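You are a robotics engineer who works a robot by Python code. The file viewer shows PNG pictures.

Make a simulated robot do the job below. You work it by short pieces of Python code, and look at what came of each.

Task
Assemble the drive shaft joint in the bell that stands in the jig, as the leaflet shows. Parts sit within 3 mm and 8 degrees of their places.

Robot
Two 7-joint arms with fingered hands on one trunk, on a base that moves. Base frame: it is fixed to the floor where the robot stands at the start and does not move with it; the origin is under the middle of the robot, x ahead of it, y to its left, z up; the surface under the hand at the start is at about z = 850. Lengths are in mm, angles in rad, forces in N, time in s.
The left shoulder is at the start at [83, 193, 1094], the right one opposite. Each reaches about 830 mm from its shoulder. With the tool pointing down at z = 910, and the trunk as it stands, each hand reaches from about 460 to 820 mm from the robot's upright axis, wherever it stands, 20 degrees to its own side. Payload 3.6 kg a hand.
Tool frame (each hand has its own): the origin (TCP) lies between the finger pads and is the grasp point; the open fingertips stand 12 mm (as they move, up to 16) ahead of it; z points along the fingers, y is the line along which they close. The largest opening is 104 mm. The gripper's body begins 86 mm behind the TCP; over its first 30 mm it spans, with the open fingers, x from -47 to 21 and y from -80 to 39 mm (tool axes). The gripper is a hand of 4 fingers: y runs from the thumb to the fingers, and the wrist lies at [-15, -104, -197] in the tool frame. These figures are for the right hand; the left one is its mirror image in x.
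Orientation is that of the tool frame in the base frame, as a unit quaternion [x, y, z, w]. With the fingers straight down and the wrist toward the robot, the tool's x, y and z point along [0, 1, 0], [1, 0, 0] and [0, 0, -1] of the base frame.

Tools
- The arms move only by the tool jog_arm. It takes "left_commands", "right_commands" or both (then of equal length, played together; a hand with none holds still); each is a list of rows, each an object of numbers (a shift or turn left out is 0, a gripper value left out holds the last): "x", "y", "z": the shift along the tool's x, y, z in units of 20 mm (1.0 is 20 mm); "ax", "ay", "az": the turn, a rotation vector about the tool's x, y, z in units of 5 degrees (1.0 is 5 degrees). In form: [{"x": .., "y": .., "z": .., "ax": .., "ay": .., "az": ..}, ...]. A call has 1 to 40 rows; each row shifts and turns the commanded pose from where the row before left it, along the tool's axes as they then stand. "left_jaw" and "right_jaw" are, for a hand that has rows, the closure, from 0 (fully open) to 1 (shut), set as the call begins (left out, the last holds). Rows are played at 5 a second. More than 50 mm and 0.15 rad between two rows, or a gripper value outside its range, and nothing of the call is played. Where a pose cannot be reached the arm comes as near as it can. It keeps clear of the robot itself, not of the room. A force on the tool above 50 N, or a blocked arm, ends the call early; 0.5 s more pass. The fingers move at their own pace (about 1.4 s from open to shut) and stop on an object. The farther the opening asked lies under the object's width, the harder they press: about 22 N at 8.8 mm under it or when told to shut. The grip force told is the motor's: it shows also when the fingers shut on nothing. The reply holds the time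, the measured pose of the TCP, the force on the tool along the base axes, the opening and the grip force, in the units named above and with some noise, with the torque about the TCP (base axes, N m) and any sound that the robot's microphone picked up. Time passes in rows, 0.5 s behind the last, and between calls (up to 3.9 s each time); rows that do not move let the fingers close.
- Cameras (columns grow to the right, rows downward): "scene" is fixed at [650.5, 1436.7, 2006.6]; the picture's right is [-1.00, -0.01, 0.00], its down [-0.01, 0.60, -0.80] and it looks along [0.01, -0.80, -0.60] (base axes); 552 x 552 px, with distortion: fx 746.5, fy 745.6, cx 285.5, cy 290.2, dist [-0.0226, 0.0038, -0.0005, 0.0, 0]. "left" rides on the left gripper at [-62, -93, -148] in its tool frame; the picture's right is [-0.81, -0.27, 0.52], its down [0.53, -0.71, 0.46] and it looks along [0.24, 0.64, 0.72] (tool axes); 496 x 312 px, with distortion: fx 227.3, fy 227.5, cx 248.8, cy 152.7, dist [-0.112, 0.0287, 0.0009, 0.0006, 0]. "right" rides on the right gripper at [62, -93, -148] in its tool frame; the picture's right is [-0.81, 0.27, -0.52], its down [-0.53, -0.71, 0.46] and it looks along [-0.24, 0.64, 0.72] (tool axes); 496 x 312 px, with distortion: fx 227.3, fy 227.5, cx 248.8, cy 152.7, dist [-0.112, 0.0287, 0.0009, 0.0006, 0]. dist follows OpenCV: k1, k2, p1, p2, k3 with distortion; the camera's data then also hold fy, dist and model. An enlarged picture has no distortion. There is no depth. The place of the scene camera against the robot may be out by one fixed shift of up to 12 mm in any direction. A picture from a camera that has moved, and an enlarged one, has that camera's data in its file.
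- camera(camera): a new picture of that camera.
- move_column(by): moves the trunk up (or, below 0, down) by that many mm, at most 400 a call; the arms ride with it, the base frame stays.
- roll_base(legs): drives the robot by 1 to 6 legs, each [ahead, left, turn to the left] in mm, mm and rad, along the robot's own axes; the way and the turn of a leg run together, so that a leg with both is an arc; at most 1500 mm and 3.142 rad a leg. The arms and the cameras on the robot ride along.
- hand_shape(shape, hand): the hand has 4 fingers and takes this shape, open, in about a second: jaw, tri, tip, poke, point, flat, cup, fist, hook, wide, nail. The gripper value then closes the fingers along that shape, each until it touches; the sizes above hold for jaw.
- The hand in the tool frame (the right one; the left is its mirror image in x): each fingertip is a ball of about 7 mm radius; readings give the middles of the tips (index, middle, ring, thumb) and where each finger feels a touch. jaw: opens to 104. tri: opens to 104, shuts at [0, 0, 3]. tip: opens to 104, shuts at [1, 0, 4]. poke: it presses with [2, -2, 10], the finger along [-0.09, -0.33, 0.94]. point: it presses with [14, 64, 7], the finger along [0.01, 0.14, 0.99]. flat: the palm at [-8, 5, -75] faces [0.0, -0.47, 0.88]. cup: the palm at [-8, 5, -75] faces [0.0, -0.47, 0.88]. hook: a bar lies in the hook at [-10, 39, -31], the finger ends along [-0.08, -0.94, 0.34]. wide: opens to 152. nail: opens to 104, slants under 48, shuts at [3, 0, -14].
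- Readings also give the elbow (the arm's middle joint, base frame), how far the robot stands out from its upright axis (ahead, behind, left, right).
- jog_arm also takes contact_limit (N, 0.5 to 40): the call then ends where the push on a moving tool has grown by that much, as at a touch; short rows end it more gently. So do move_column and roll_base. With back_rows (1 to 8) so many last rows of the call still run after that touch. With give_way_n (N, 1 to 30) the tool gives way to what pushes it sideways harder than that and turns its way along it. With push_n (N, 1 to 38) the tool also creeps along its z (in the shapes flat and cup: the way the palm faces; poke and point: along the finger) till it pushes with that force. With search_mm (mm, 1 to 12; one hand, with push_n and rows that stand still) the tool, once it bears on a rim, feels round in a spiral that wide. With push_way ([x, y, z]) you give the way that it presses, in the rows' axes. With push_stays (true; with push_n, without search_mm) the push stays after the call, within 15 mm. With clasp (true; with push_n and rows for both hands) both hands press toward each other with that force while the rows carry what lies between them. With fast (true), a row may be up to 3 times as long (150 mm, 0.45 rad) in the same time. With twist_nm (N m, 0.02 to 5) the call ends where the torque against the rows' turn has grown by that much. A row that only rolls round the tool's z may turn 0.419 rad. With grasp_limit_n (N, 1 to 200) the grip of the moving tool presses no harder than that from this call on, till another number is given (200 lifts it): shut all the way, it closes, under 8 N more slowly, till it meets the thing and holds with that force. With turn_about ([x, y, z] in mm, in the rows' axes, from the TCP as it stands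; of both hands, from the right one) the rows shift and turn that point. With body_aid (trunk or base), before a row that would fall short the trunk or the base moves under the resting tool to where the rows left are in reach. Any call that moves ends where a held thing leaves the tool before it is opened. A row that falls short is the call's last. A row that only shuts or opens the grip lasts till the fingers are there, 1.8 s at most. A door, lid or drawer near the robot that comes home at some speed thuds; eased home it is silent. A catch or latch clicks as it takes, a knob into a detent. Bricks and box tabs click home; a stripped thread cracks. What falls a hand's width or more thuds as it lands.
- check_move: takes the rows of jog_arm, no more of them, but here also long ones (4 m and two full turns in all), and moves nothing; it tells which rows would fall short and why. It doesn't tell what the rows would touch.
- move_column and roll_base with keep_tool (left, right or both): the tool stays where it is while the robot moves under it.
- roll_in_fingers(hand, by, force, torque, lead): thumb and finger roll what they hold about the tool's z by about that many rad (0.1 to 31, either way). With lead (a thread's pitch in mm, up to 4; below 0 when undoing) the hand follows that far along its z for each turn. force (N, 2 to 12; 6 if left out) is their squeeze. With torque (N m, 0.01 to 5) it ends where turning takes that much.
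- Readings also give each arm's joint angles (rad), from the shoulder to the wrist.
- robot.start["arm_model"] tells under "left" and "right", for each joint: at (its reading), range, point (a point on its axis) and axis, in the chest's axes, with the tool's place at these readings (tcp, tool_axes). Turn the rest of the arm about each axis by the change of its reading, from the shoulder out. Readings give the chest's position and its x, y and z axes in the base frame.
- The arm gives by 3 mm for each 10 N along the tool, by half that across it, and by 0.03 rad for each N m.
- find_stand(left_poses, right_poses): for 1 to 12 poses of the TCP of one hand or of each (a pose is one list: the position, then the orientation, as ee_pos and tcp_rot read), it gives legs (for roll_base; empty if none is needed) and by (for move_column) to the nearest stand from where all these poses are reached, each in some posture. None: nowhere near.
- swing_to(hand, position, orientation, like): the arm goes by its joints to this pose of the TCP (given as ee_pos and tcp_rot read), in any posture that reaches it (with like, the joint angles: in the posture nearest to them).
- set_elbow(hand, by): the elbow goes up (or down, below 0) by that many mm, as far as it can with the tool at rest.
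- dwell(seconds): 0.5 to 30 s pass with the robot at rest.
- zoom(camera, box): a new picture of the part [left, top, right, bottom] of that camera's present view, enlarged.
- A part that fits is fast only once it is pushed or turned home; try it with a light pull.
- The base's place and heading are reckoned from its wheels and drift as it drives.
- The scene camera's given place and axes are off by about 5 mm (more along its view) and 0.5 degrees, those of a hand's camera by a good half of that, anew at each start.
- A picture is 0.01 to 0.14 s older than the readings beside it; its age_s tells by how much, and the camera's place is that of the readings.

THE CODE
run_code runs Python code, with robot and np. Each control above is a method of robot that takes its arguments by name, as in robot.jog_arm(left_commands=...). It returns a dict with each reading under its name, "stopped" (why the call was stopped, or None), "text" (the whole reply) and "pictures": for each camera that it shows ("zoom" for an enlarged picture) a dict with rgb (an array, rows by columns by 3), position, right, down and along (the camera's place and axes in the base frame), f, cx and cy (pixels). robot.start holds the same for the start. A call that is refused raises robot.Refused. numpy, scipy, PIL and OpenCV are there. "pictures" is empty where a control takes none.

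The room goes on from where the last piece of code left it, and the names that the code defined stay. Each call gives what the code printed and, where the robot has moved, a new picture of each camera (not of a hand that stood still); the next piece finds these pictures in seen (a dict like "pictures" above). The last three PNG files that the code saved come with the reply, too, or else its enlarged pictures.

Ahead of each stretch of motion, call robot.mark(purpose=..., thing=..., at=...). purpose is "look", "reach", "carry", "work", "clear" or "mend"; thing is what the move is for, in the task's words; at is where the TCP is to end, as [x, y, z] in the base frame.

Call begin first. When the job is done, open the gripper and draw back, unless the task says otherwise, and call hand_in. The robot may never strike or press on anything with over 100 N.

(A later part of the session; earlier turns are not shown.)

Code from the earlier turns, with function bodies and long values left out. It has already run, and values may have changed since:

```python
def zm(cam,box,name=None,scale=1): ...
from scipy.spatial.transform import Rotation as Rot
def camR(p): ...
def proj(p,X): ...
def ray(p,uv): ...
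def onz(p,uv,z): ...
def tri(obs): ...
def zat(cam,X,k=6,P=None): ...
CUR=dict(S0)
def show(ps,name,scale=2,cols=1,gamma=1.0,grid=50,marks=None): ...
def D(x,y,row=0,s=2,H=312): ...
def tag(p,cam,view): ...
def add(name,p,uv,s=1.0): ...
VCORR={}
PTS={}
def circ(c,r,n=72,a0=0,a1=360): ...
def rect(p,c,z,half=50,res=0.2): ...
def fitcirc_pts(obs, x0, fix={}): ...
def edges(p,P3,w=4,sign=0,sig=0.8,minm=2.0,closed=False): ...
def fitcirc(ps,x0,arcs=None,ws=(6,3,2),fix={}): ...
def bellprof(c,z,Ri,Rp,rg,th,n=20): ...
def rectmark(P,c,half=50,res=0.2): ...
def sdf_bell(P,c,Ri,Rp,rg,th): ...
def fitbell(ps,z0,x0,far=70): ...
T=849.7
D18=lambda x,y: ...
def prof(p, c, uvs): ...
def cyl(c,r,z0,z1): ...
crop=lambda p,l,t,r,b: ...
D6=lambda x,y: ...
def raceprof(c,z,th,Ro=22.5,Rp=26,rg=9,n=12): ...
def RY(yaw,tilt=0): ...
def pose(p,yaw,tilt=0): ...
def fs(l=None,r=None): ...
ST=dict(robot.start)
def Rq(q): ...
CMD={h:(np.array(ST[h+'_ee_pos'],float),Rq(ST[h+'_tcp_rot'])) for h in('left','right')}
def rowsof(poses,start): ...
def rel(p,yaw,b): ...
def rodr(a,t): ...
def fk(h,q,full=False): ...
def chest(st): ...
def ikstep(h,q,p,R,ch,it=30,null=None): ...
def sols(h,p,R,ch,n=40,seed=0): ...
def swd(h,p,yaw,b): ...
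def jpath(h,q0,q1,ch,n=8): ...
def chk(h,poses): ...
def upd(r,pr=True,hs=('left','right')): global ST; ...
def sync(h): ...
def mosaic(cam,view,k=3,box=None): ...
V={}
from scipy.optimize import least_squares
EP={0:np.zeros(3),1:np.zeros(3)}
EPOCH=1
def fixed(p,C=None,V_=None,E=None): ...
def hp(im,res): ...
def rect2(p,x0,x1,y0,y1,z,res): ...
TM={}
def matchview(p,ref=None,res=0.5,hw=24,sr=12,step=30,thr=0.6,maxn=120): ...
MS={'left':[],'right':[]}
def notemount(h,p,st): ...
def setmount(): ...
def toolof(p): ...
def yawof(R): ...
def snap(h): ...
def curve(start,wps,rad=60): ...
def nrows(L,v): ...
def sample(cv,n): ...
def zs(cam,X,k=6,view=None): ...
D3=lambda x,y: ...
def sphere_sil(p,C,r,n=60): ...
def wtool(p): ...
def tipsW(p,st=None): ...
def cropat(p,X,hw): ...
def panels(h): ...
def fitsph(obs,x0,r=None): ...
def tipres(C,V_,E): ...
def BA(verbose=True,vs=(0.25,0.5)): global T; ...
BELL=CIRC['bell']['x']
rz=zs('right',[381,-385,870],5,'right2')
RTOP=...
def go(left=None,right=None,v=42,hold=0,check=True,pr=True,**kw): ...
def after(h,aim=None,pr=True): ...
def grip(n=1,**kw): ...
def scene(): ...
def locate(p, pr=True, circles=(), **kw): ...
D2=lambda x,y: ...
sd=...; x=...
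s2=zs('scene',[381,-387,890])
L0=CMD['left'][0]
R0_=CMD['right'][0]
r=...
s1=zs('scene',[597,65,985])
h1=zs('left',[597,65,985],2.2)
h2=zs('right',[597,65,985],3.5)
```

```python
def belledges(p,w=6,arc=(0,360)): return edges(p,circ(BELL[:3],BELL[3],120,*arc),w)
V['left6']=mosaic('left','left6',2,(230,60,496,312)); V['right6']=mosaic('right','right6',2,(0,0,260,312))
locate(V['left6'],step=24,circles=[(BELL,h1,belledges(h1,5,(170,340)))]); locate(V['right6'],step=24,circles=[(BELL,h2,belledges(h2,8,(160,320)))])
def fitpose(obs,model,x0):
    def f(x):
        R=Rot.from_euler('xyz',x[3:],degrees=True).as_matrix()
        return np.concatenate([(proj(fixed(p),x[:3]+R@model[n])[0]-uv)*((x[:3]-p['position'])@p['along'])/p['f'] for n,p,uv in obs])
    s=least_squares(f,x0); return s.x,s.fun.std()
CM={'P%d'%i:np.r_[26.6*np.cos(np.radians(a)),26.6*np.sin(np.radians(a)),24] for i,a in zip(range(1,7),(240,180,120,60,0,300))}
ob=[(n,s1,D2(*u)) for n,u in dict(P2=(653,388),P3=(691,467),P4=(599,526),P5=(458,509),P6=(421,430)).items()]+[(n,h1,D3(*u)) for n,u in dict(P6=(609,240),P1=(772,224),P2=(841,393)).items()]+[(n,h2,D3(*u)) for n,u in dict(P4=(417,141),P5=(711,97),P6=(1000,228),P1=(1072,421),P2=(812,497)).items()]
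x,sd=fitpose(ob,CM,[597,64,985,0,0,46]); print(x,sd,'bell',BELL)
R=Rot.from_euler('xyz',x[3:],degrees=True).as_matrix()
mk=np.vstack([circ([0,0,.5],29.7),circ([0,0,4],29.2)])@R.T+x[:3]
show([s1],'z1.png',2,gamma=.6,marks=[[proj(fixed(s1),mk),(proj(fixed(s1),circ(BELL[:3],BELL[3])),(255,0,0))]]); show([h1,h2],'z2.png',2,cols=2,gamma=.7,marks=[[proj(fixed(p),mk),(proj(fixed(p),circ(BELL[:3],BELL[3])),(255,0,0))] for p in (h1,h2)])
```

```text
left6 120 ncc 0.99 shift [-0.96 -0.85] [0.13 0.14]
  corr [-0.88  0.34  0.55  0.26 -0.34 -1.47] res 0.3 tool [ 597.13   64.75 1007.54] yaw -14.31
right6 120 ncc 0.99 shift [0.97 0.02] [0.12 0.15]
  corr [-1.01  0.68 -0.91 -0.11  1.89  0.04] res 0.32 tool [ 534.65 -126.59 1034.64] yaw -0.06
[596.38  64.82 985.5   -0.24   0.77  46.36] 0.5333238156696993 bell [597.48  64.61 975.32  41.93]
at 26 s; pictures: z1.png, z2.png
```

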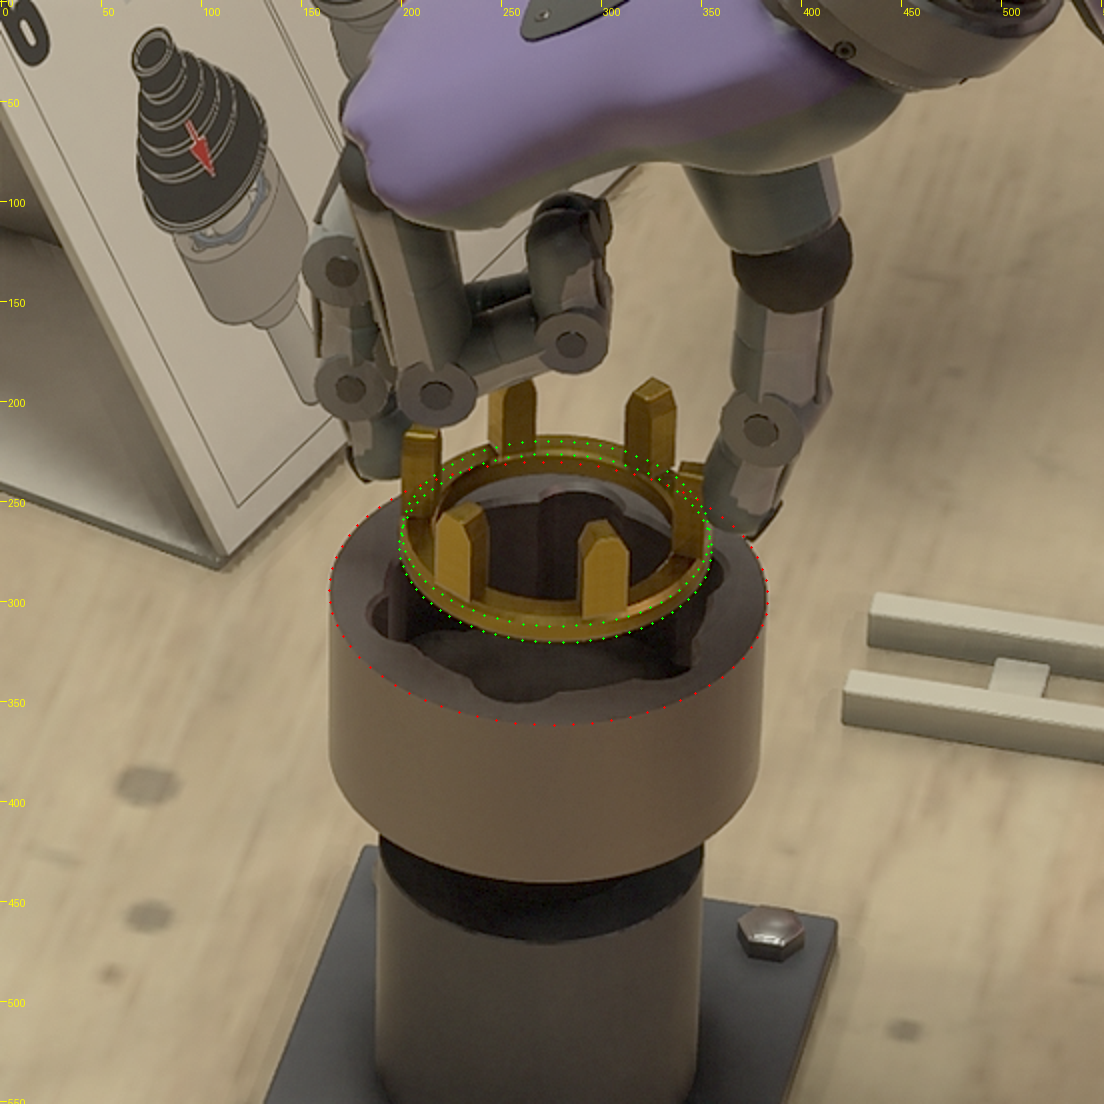

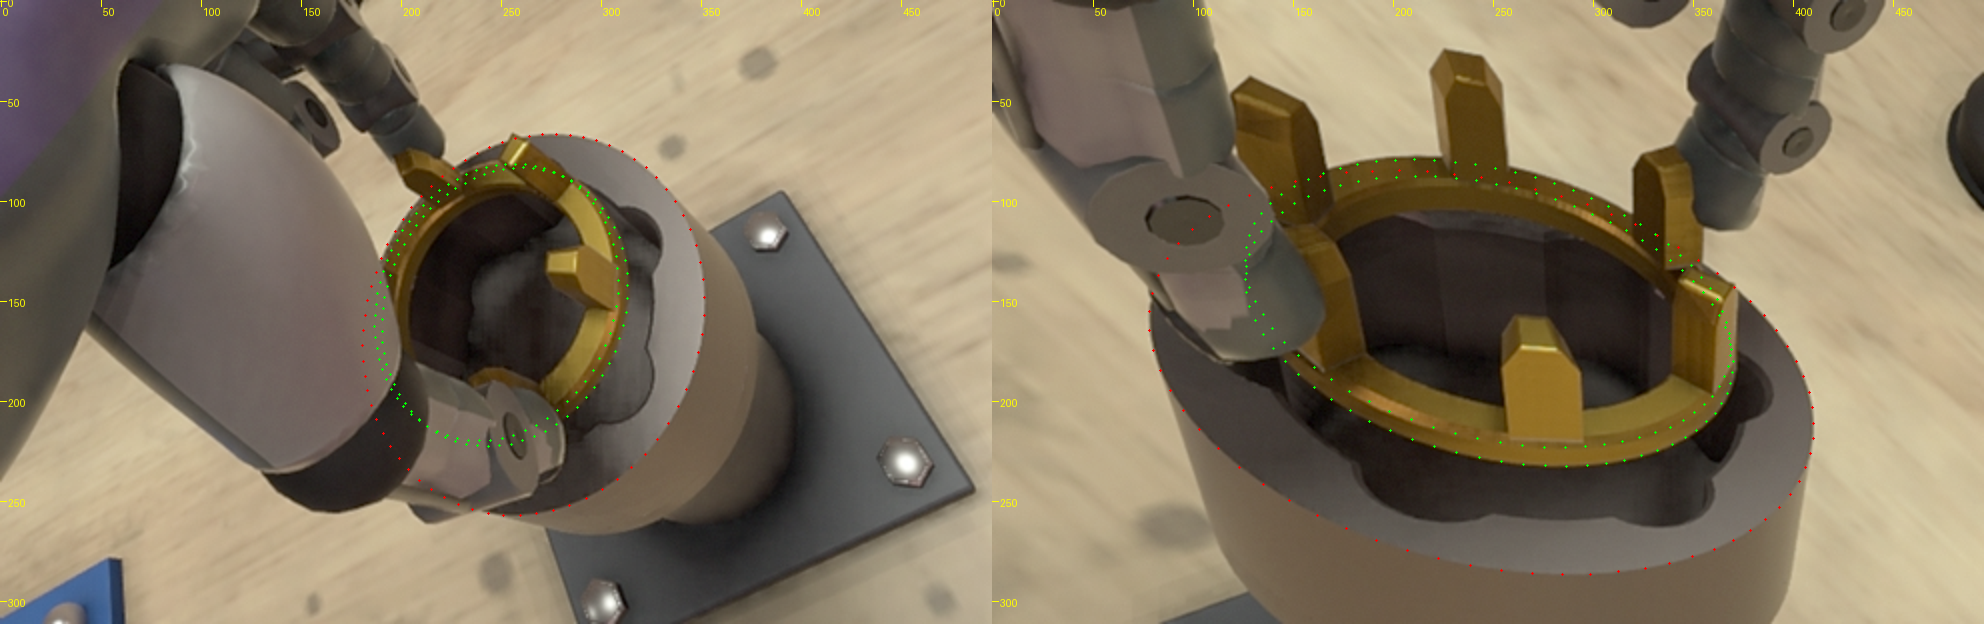

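```python
CMD['left']=wtool(V['left6']); p0=CMD['left'][0]; y0=yawof(CMD['left'][1])
tgt=p0+[0.85,-0.3,0]
robot.mark(purpose='carry',thing='cage',at=[float(tgt[0]),float(tgt[1]),987.5])
r=go(left=[([tgt[0],tgt[1],1001],RY(y0-0.5),3),([tgt[0],tgt[1],987.6],RY(y0-0.5))],v=6,hold=2,contact_limit=4)
scene(); s1=zs('scene',[597,65,985]); h2=zs('right',[597,65,980],3.5); h1=zs('left',[597,65,975],2.2)
show([s1],'z1.png',1.5,gamma=.6); show([h1,h2],'z2.png',2,cols=2,gamma=.7)
```

```text
t 27.5 stopped None
left [596.5  62.7 985.9] yaw -14.7 z [0.002, 0.001, -1.0] F [-0.1, 0.3, -1.0] gap 51.6 grip 15.4 
   tips [[0.9, 32.8, 3.7], [8.3, -3.8, -58.1], [24.6, -4.8, -65.5], [0.9, -34.9, 3.1]] 
   q [-0.241, 2.454, 0.993, 2.075, 1.401, -1.007, 1.295] elb [391.2, 361.7, 1255.3]
  > left_touch: [[-0.1, 28.9, 4.4], -, -, [0.4, -29.9, 3.3]]
  > right_touch: [[-0.2, 14.9, 3.9], -, -, [1.2, -16.4, 3.3]]
  > left joints allow a turn about the tool's z of: [1.92, -0.524]
   left7 tool by cam [599.45  64.07 988.26] yaw -14.82 z [0.0012, 0.0008, -1.0] aim [597.98  64.45 987.6 ]
at 28 s; pictures: scene, left, z1.png, z2.png
```

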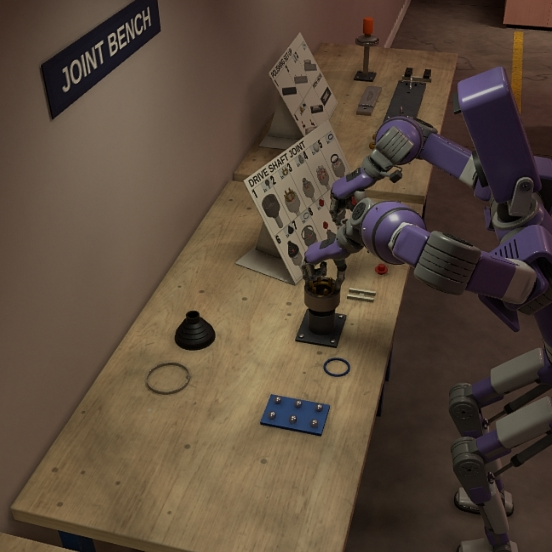

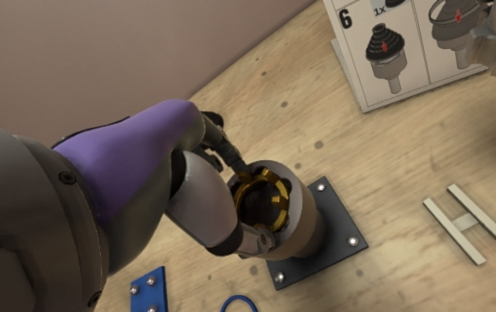

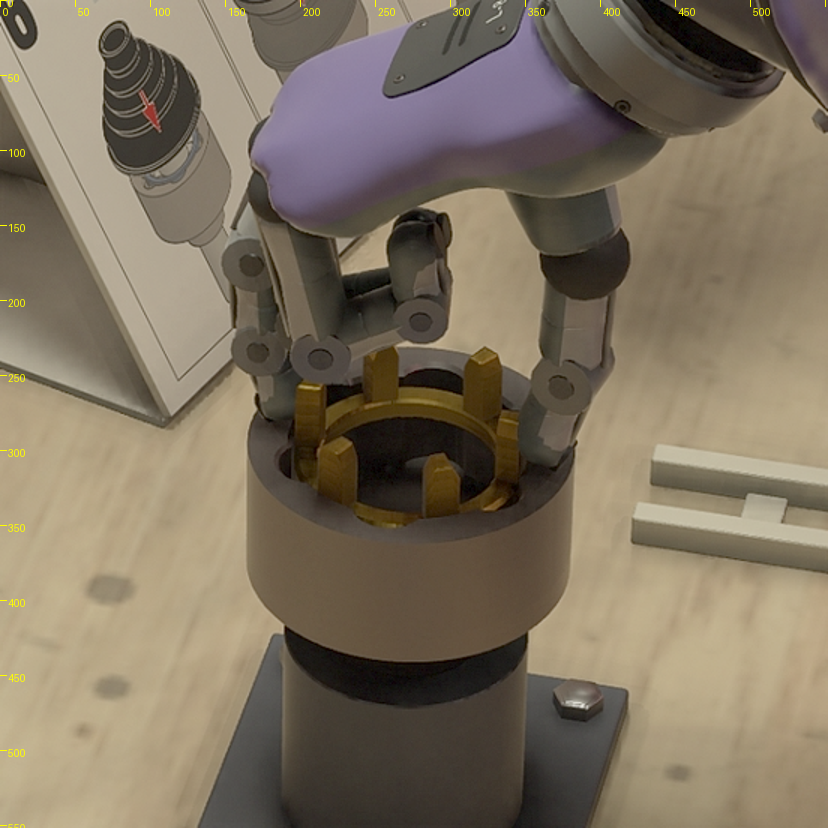

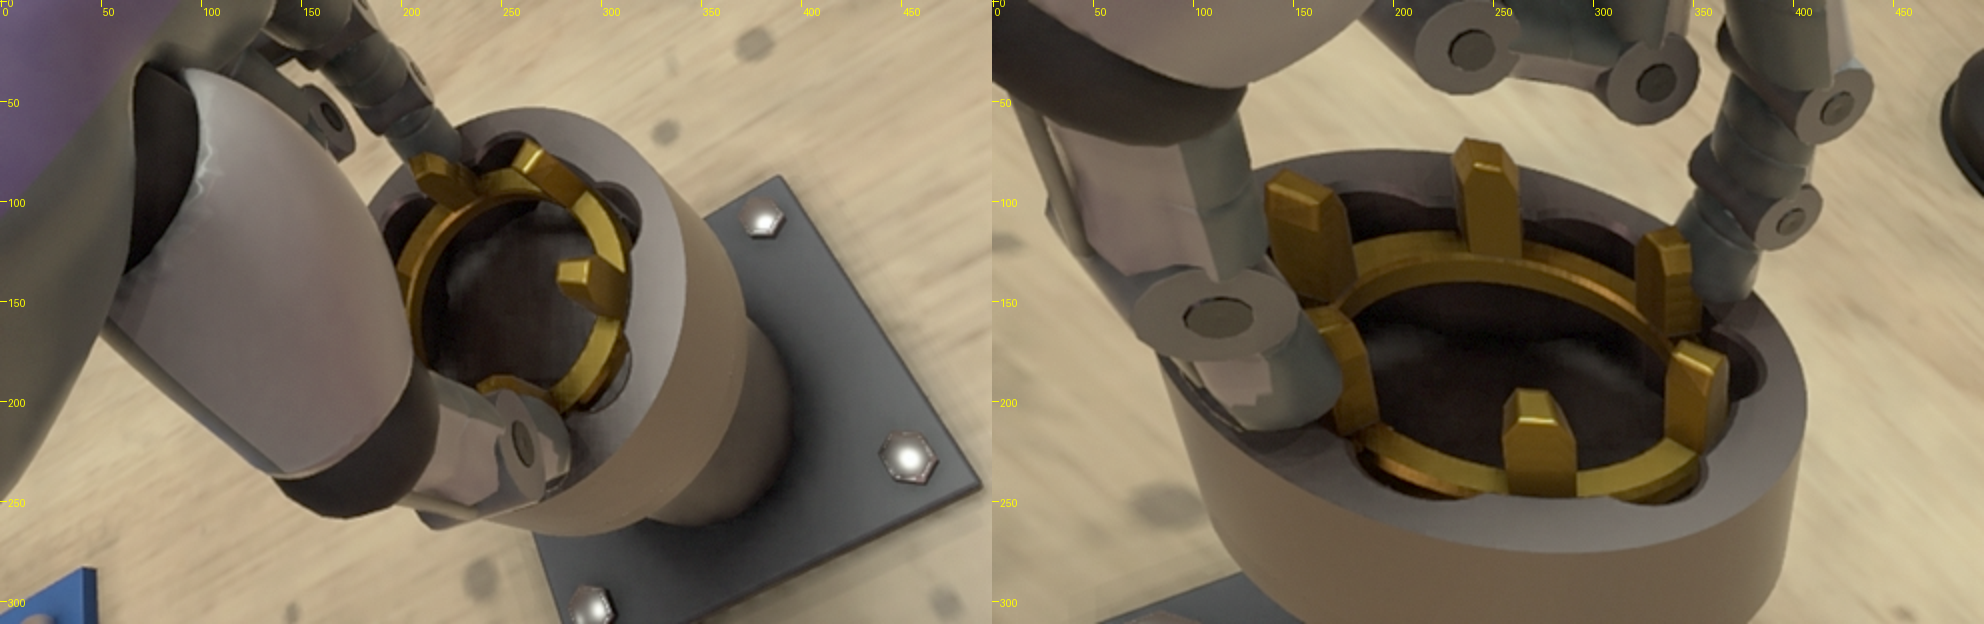

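```python
def after(h,aim=None,pr=True,stopped=False):
    p=snap(h); tp,R=wtool(p)
    if stopped: CMD[h]=((tp+EW(ST[h+'_ee_pos']))/2,R)
    elif aim is not None: CMD[h]=aim
    if pr: print('  ',p['view'],'tool by cam',tp,'yaw %.2f'%yawof(R),'z',R[:,2].round(4).tolist(),'cmd',CMD[h][0])
def EW(p):
    e=EP[EPOCH]; return rodr([0,0,1],e[2]*1e-3)@np.array(p,float)+[e[0],e[1],0]
def go(left=None,right=None,v=42,hold=0,pre=0,check=True,pr=True,**kw):
    W={h:w for h,w in (('left',left),('right',right)) if w}
    cv={h:curve(CMD[h],w) for h,w in W.items()}; n=max(nrows(c[0][-1],v) for c in cv.values())
    ps={h:sample(c,n) for h,c in cv.items()}
    for h in ps: ps[h]=[CMD[h]]*pre+ps[h]+[ps[h][-1]]*hold
    rows={h+'_commands':rowsof(ps[h],CMD[h]) for h in ps}
    if check:
        t=robot.check_move(**rows)['text']
        if 'fall short' in t: print(t); raise RuntimeError('short')
    r=upd(robot.jog_arm(**rows,**kw),pr,hs=list(W))
    for h in W: after(h,ps[h][-1],pr,bool(r['stopped']))
    return r
CMD['left']=(np.array([tgt[0],tgt[1],987.6]),RY(y0-0.5))
robot.mark(purpose='clear',thing='cage',at=[598,70,1030])
r=go(left=[([598,66,1030],RY(y0-0.5))],v=25,pre=3,left_jaw=0.33)
scene(); s1=zs('scene',[597,65,975]); h2=zs('right',[597,65,965],3.5); h1=zs('left',[597,65,960],3)
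show([s1],'z1.png',1.5,gamma=.5); show([h1],'z2.png',3,gamma=.5); show([h2],'z3.png',3,gamma=.5)
```

```text
t 30.1 stopped None
left [ 598.4   65.3 1030.9] yaw -14.8 z [-0.005, -0.004, -1.0] F [-0.1, -0.2, 0.2] gap 70.6 grip 0.1 
   tips [[-0.2, 42.3, 4.7], [9.0, -4.1, -46.9], [24.6, -7.3, -56.1], [0.0, -43.0, 3.2]] 
   q [-0.169, 2.449, 1.035, 2.014, 1.548, -1.054, 1.175] elb [375.5, 366.8, 1267.3]
  > right_touch: [[-0.4, 15.1, 4.3], -, -, [0.1, -15.5, 2.6]]
  > left joints allow a turn about the tool's z of: [1.92, -0.524]
   left8 tool by cam [ 598.34   66.3  1031.33] yaw -14.95 z [-0.0061, -0.0034, -1.0] cmd [ 598.   66. 1030.]
at 30 s; pictures: scene, left, z1.png, z2.png, z3.png
```

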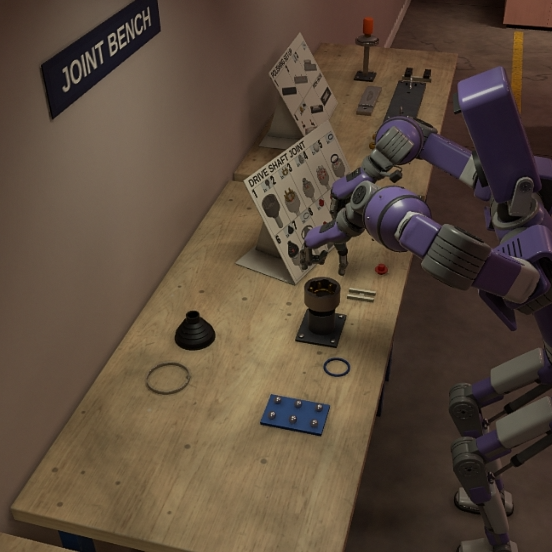

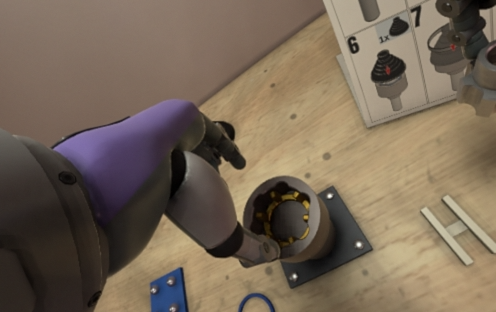

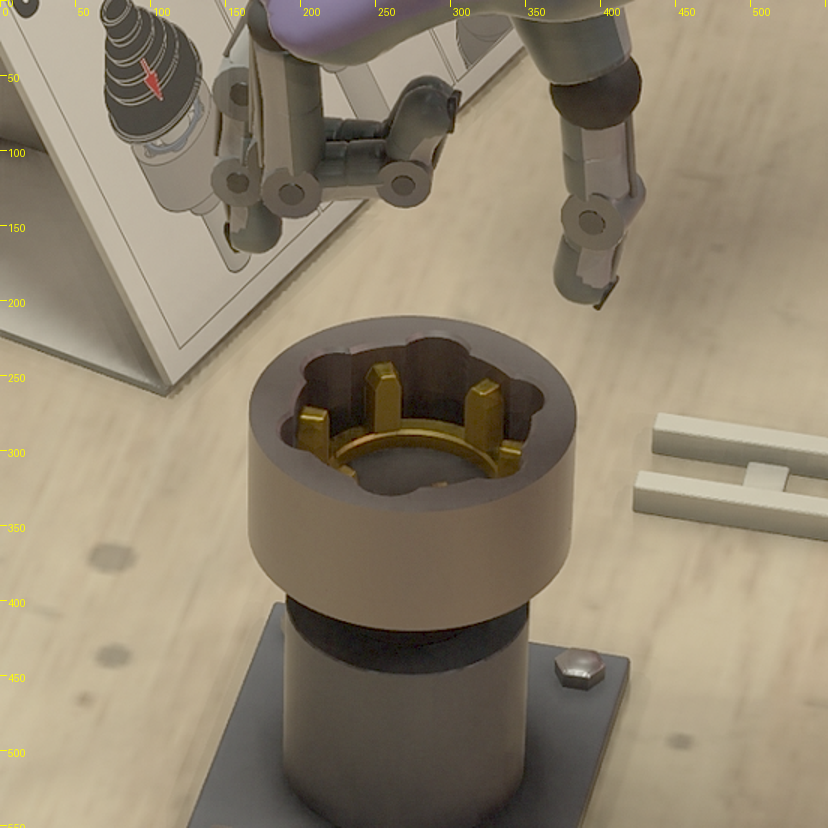

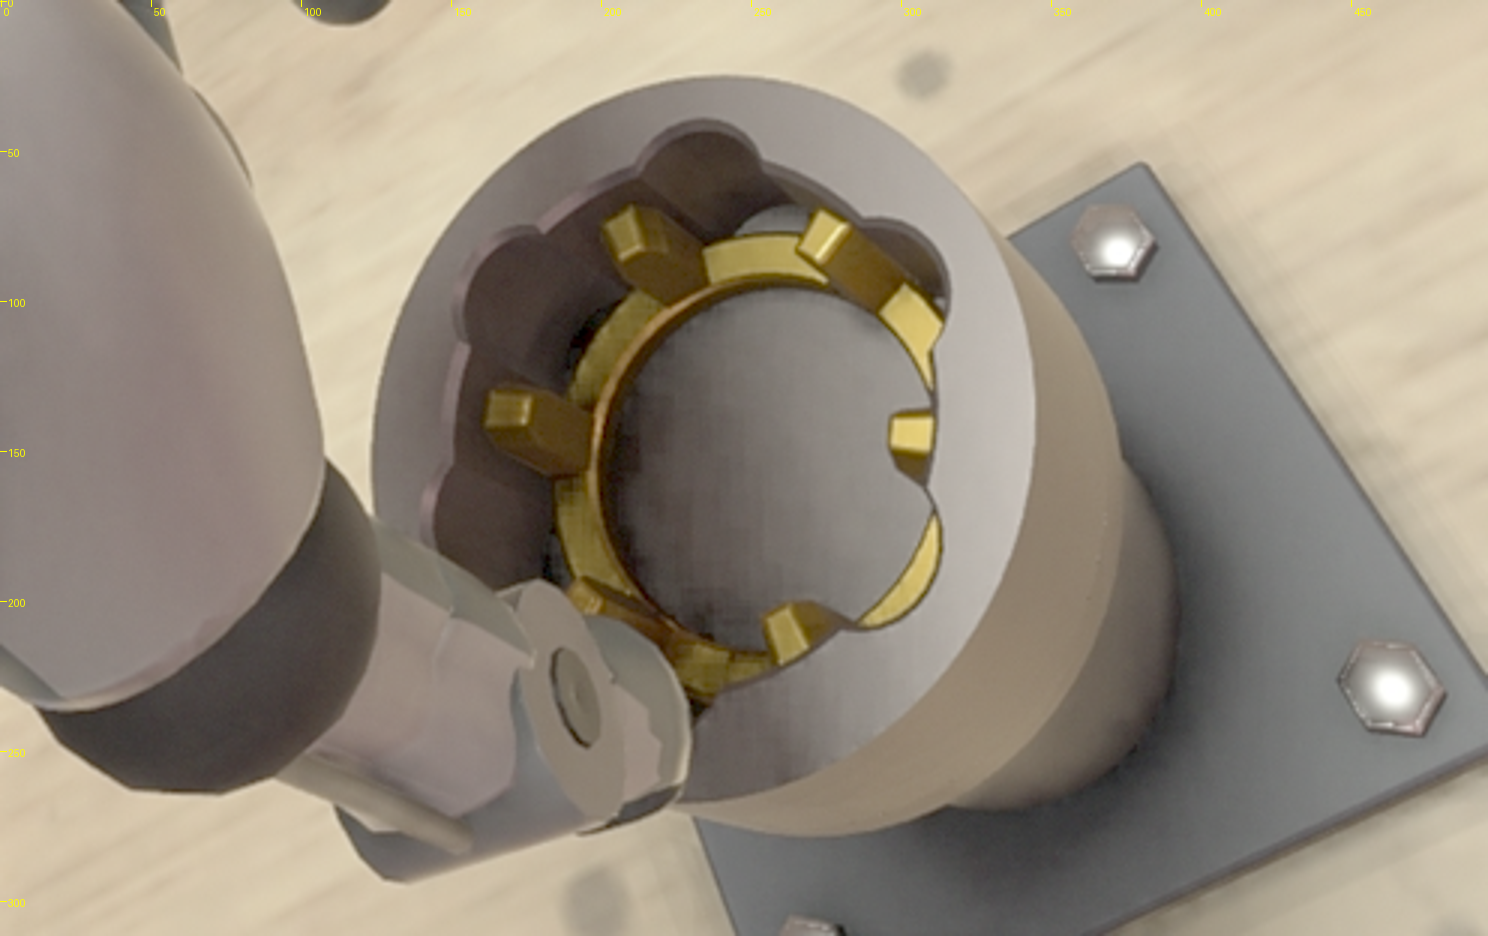

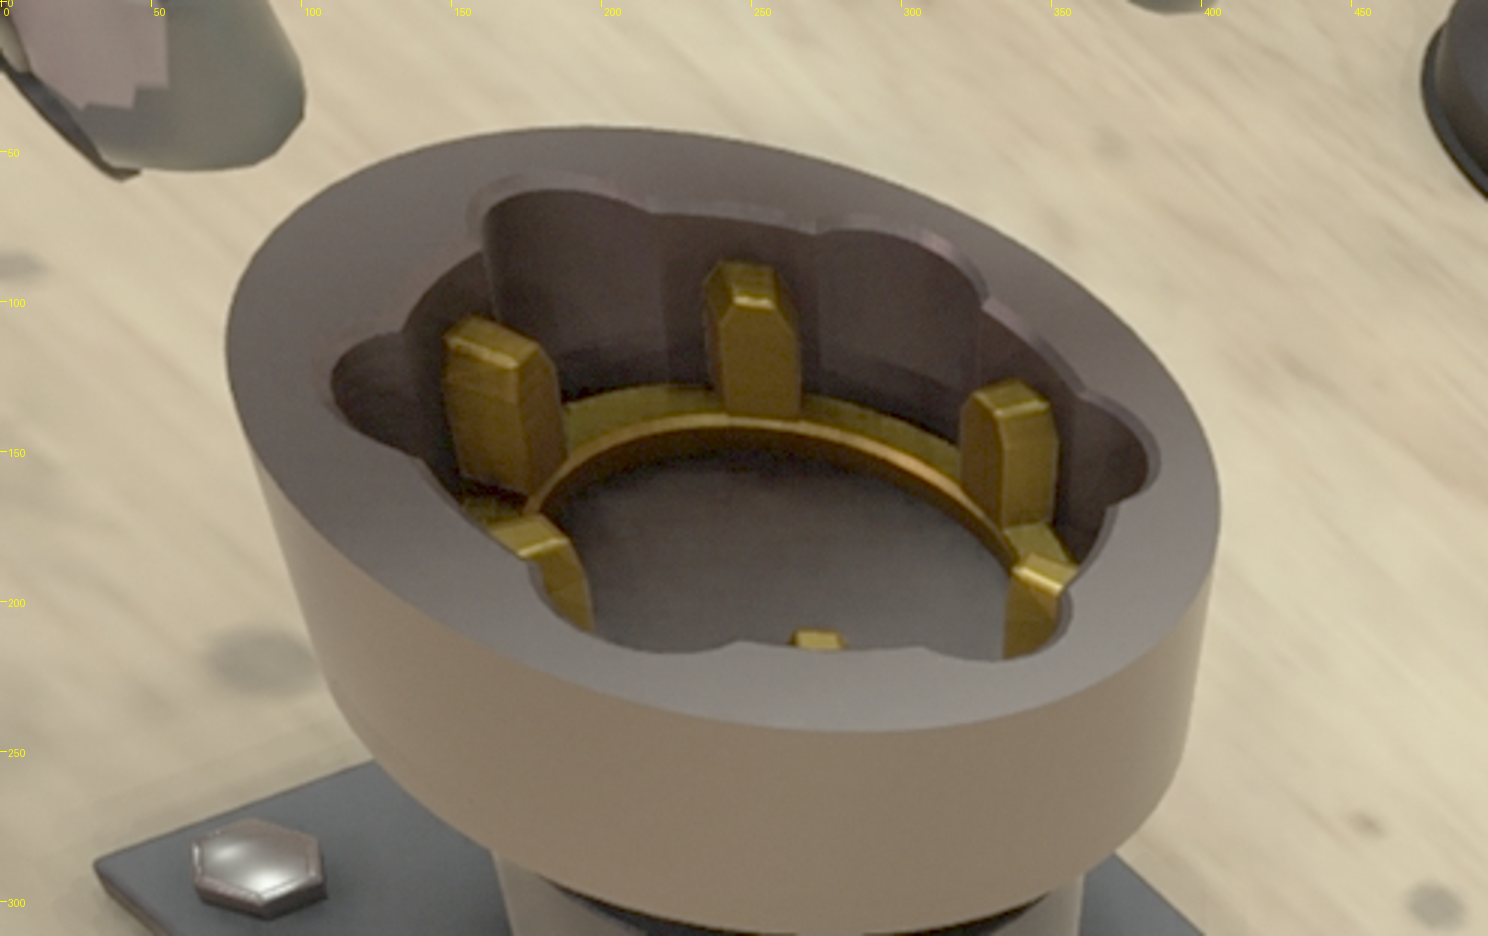

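```python
V['left8']=mosaic('left','left8',2,(230,60,496,312))
locate(V['left8'],step=24,circles=[(BELL,h1,belledges(h1,6,(-150,60)))])
pr_=snap('right'); vn=pr_['view']; h2['view']=vn; V[vn]=mosaic('right',vn,2,(0,0,260,312)); locate(V[vn],step=24,circles=[(BELL,h2,belledges(h2,8))])
D15=lambda x,y:D(x,y,0,1.5)
ob=[(n,s1,D15(*u)) for n,u in dict(P1=(383,369),P2=(486,387),P3=(512,447),P6=(313,413)).items()]+[(n,h1,D3(*u)) for n,u in dict(P6=(625,233),P1=(822,235),P2=(912,433),P3=(785,633),P5=(508,409)).items()]+[(n,h2,D3(*u)) for n,u in dict(P4=(492,341),P5=(748,283),P6=(1012,398),P1=(1043,573),P3=(530,535)).items()]
x,sd=fitpose(ob,CM,[597,64,945,0,0,46]); print(x,sd,'bell',BELL)
print(fitbell([h1,h2],BELL[2]-1.3,[30.5,26,9,15.9],60))
print('cage inner',fitcirc([h1,h2],[x[0],x[1],BELL[2]-30+4.2,23.8],['far','far'],ws=(4,2))[:2])
rh=zs('right',CMD['right'][0]+[0,0,-12],4.5)
show([rh],'z1.png',3,gamma=.6)
```

```text
left8 120 ncc 0.99 shift [ 0.41 -0.81] [0.26 0.27]
  corr [ 0.67 -0.23  0.56 -2.13 -1.98  0.37] res 0.27 tool [ 598.44   66.23 1030.75] yaw -14.85
right7 120 ncc 0.98 shift [ 0.62 -1.25] [0.31 0.32]
  corr [-0.75  0.42 -1.26  0.49 -0.7   1.86] res 0.35 tool [ 534.52 -126.51 1033.96] yaw -0.04
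[597.31  64.1  945.15   0.04   0.35  44.62] 0.4112136287339524 bell [597.48  64.61 975.32  41.93]
(array([974.34,  30.31,  25.94,   8.92,  15.81]), np.float64(0.05904493458344042))
cage inner (array([596.64,  63.62, 950.61,  23.47]), np.float64(0.2063069731020695))
at 30 s; pictures: z1.png
```

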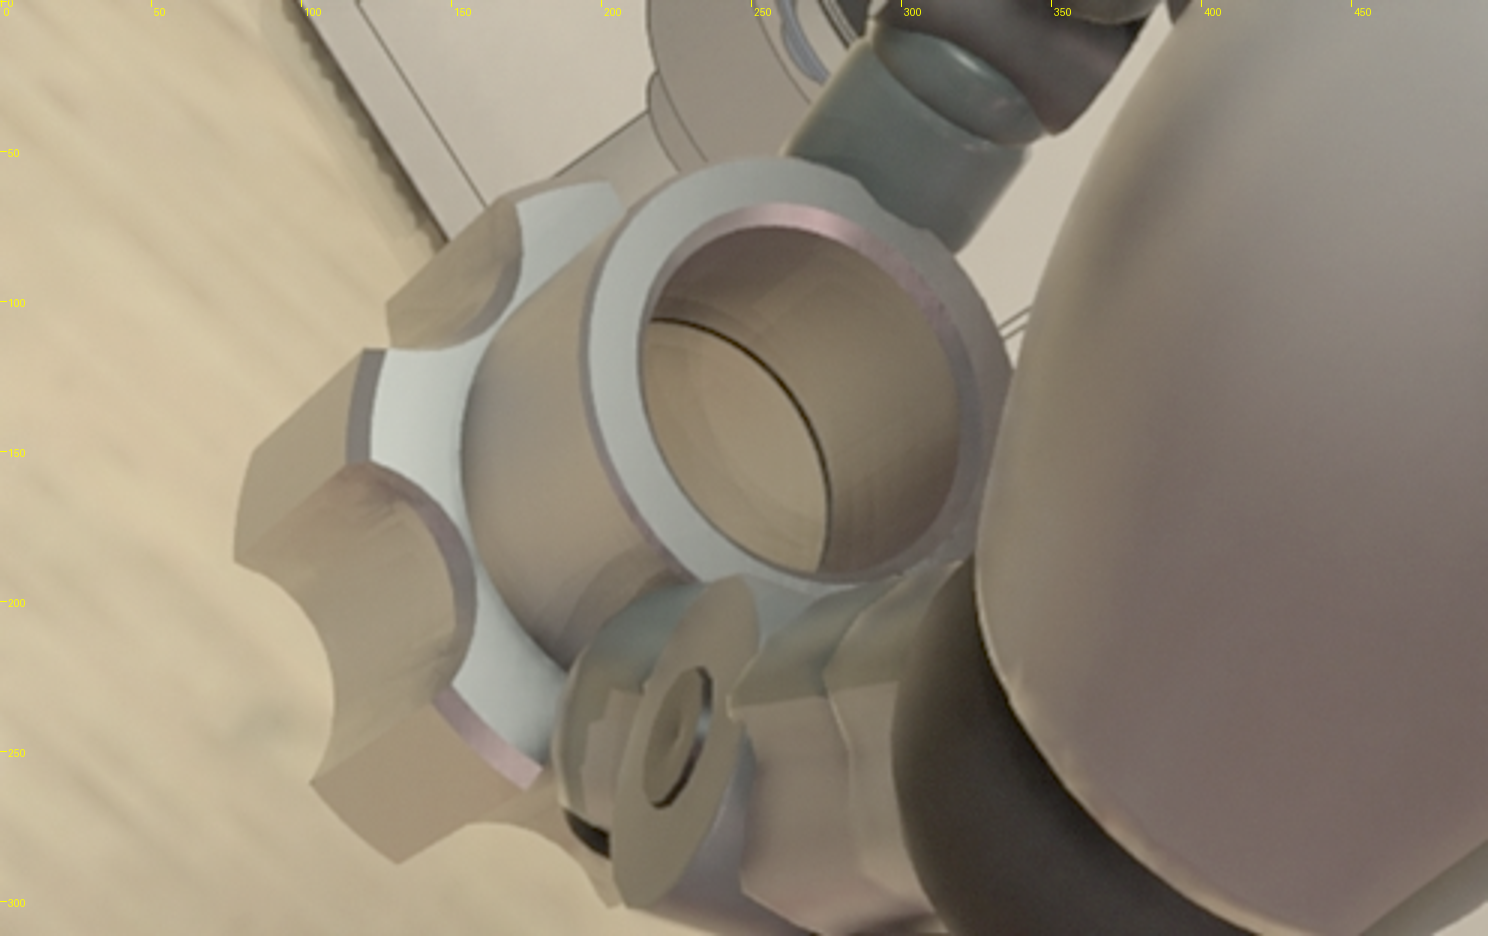

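```python
print({k:PTS[k] for k in PTS if k[0]=='b'})
CMD['left']=wtool(V['left8']); CMD['right']=wtool(V[vn])
b=PTS['b6']
robot.mark(purpose='carry',thing='inner race',at=[597.5,64.5,1022])
r=go(left=[([612,300,1020],RY(-14),90),([b[0],b[1],897],RY(-14))],right=[([592,45,1034],RY(-0.3),20),([597.8,64.3,1021],RY(-0.3))],v=38,hold=2,left_jaw=0.70)
scene(); s1=zs('scene',[597,65,995]); h2=zs('right',[597,65,990],2.8)
show([s1],'z1.png',2,gamma=.6); show([h2],'z2.png',3,gamma=.6)
```

```text
{'b1': array([696.4 , 315.1 , 864.16]), 'b2': array([652.97, 326.19, 864.17]), 'b3': array([609.23, 337.08, 864.16]), 'b4': array([707.42, 358.64, 864.17]), 'b5': array([663.81, 369.72, 864.18]), 'b6': array([620.23, 380.78, 864.18])}
t 33.0 stopped None
left [619.2 381.1 894.5] yaw -14.2 z [0.002, -0.003, -1.0] F [0.5, 0.0, 0.4] gap 29.5 grip 0.1 
   tips [[0.1, 21.7, 3.8], [9.0, -4.1, -46.9], [24.8, -7.7, -55.3], [0.4, -24.3, 3.0]] 
   q [-0.129, 1.604, 0.7, 1.861, 1.454, -0.918, 0.232] elb [244.1, 514.6, 1095.5]
right [ 599.2   65.3 1022.5] yaw -0.6 z [0.003, -0.003, -1.0] F [-0.2, -0.2, -2.3] gap 25.9 grip 14.9 
   tips [[0.5, 18.9, 3.8], [-8.4, -2.9, -59.0], [-25.2, -4.2, -65.0], [-0.3, -21.7, 2.5]] 
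   q [2.314, 0.131, -1.339, 1.656, -2.033, 1.689, -1.806] elb [433.2, -223.0, 1147.4]
  > right_touch: [[0.5, 15.5, 3.9], -, -, [1.5, -16.1, 3.7]]
  > left joints allow a turn about the tool's z of: [2.793, -2.967]
  > right joints allow a turn about the tool's z of: [1.396, -0.873]
   left9 tool by cam [620.21 380.2  897.12] yaw -14.37 z [0.0029, -0.0025, -1.0] cmd [620.23 380.78 897.  ]
   right8 tool by cam [ 599.44   64.92 1021.36] yaw -0.48 z [0.0025, -0.002, -1.0] cmd [ 597.8   64.3 1021. ]
at 33 s; pictures: scene, right, left, z1.png, z2.png
```

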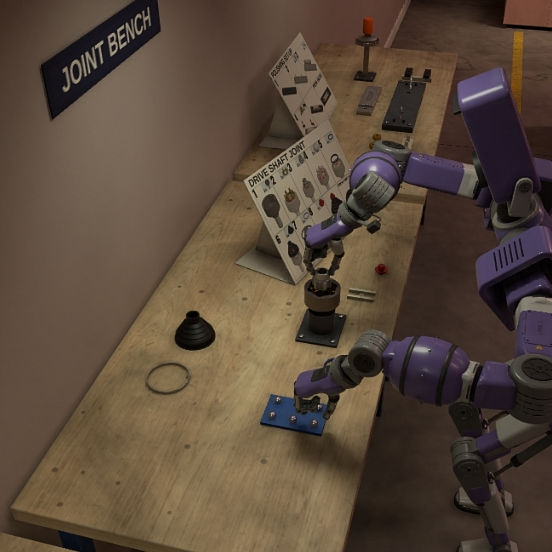

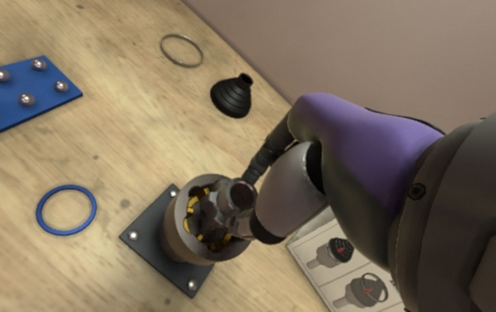

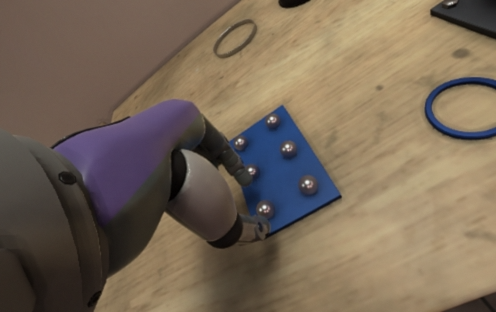

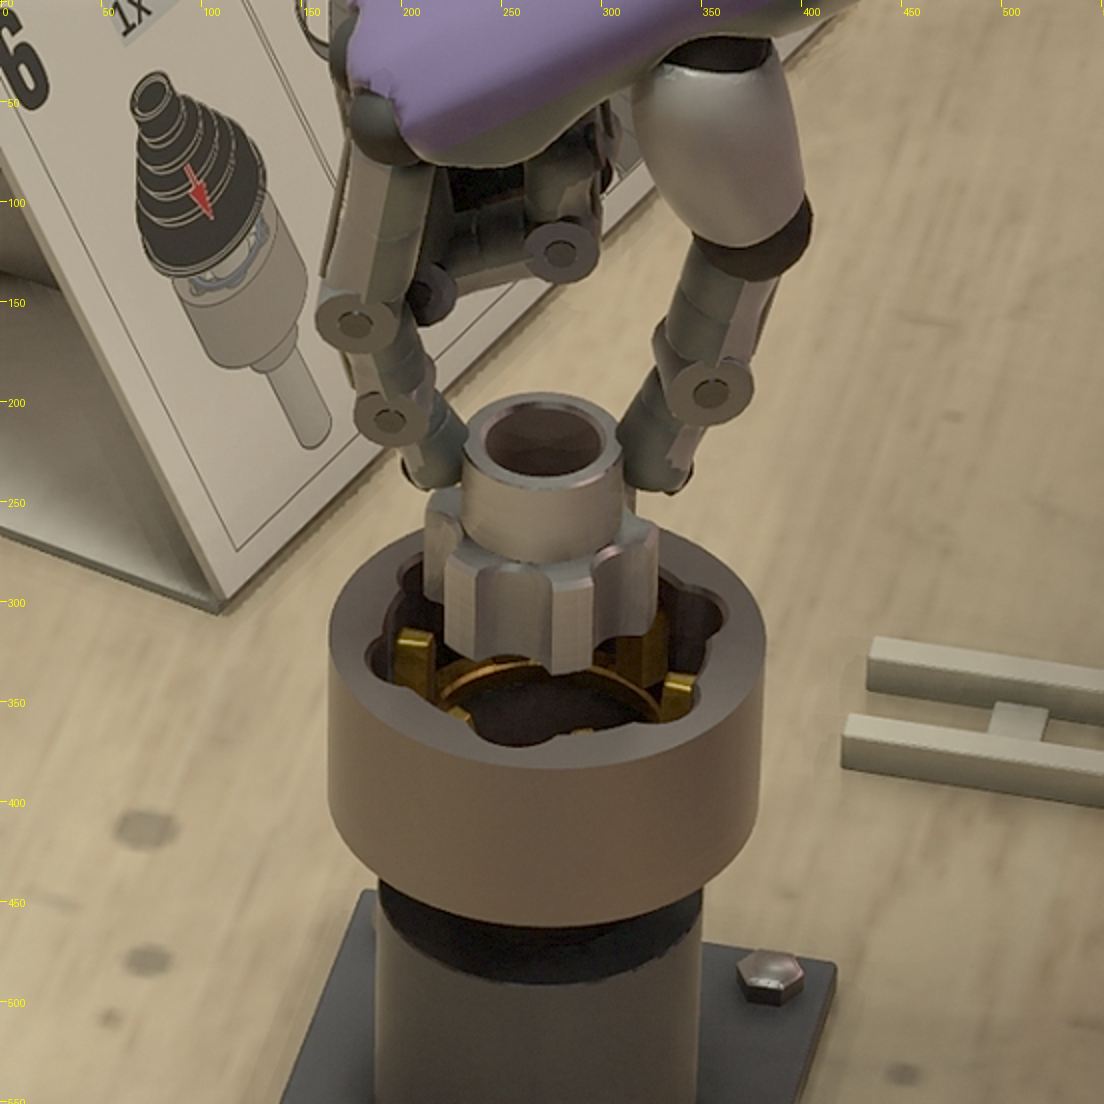

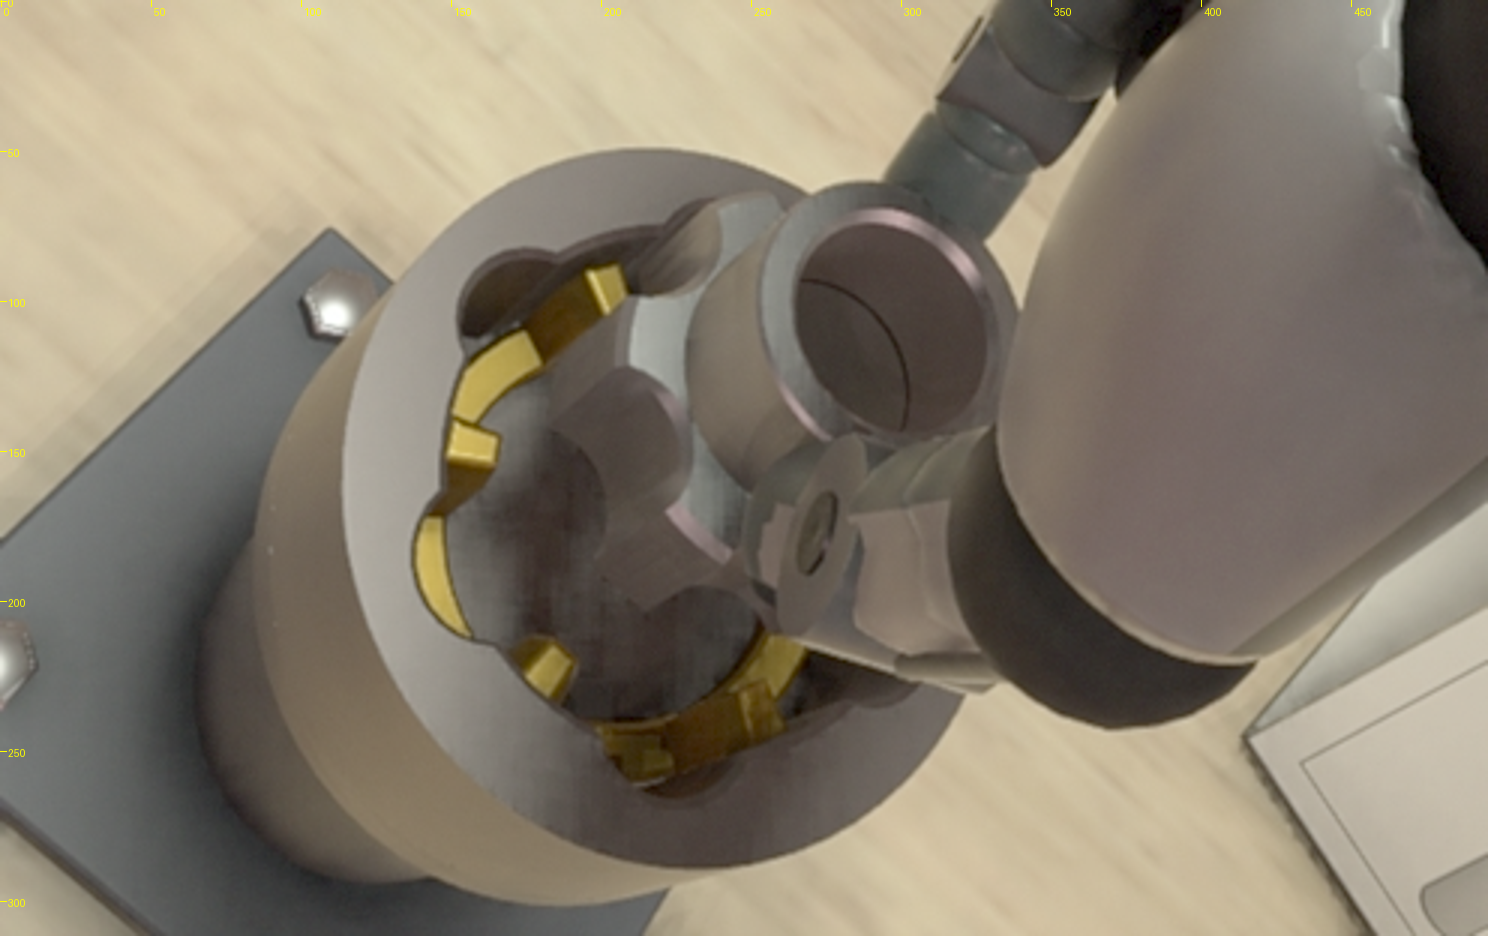

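```python
vn=CUR['right']['view']; V[vn]=mosaic('right',vn,2,(0,0,260,312)); locate(V[vn],step=24,circles=[(BELL,h2,belledges(h2,8,(40,260)))])
rh2=dict(rh,**{k:h2[k] for k in('position','right','down','along','view')})
def RM(a,z,R=22.3): return np.r_[R*np.cos(np.radians(a)),R*np.sin(np.radians(a)),z]
def racefit(obs,circs,x0,free=True,dims=(22.3,10.2,21,0.5,40,14.3)):
    # obs: (pic,px,lobe centre angle,side(-1/1),'t'/'b')
    def f(x):
        R=Rot.from_euler('xy',x[3:5],degrees=True).as_matrix(); Ro,hw,zt,zb,zz,rr=x[6:]; r=[]
        for p,uv,a,s,k in obs:
            X=x[:3]+R@RM(x[5]+a+s*hw,zt if k=='t' else zb,Ro); r.append((proj(fixed(p),X)[0]-uv)*((X-p['position'])@p['along'])/p['f'])
        for p,uv in circs:
            q=fixed(p); d=ray(q,uv)@R; o=R.T@(q['position']-x[:3]); W=o+d*((zz-o[2])/d[:,2])[:,None]; r.append(np.hypot(W[:,0],W[:,1])-rr)
        r.append((x[6:]-dims)*(np.array([.5,.3,.3,3,.5,.5]) if free else 10))
        return np.concatenate(r)
    s=least_squares(f,np.r_[x0,dims]); return s.x,s.fun.std()
ob=[(rh2,D3(*u),a,s,k) for u,a,s,k in [((364,350),90,-1,'t'),((346,462),90,1,'t'),((252,452),90,-1,'b'),((234,560),90,1,'b'),((433,701),150,-1,'t'),((529,790),150,1,'t'),((310,782),150,-1,'b'),((399,863),150,1,'b'),((503,197),30,1,'t'),((386,305),30,1,'b'),((610,908),210,-1,'b')]]
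ob+=[(s1,D2(*u),a,s,k) for u,a,s,k in [((552,589),90,-1,'t'),((592,586),90,1,'t'),((552,673),90,-1,'b'),((592,670),90,1,'b'),((444,556),30,-1,'t'),((474,575),30,1,'t'),((444,641),30,-1,'b'),((474,660),30,1,'b')]]
cs_=[(rh2,[D3(*u) for u in [(640,205),(700,168),(770,156),(835,169),(965,268),(1005,350),(590,350),(605,445),(650,530)]]),(s1,[D2(*u) for u in [(490,405),(545,392),(598,407),(545,484)]])]
x,sd=racefit(ob,cs_,[598,65,983,0,0,16]); print(x,sd)
R=Rot.from_euler('xy',x[3:5],degrees=True).as_matrix()
mk=np.vstack(raceprof([0,0],x[8],x[5],x[6])+raceprof([0,0],x[9],x[5],x[6])+[circ([0,0,x[10]],x[11])])@R.T+x[:3]
c1=cropat(s1,[598,65,1000],90)
show([c1],'z1.png',5,gamma=.6,marks=[[proj(fixed(c1),mk)]]); show([rh2],'z2.png',2.5,gamma=.6,marks=[[proj(fixed(rh2),mk)]])
```

```text
right8 120 ncc 0.99 shift [-0.05  0.91] [0.15 0.12]
  corr [ 0.28  0.68 -0.17  0.3   1.44  0.81] res 0.33 tool [ 599.03   64.21 1021.45] yaw -0.54
[599.29  65.34 983.49  -1.73   0.07  14.38  22.23  10.05  20.78   0.51  39.65  14.71] 0.22306950279078516
at 33 s; pictures: z1.png, z2.png
```

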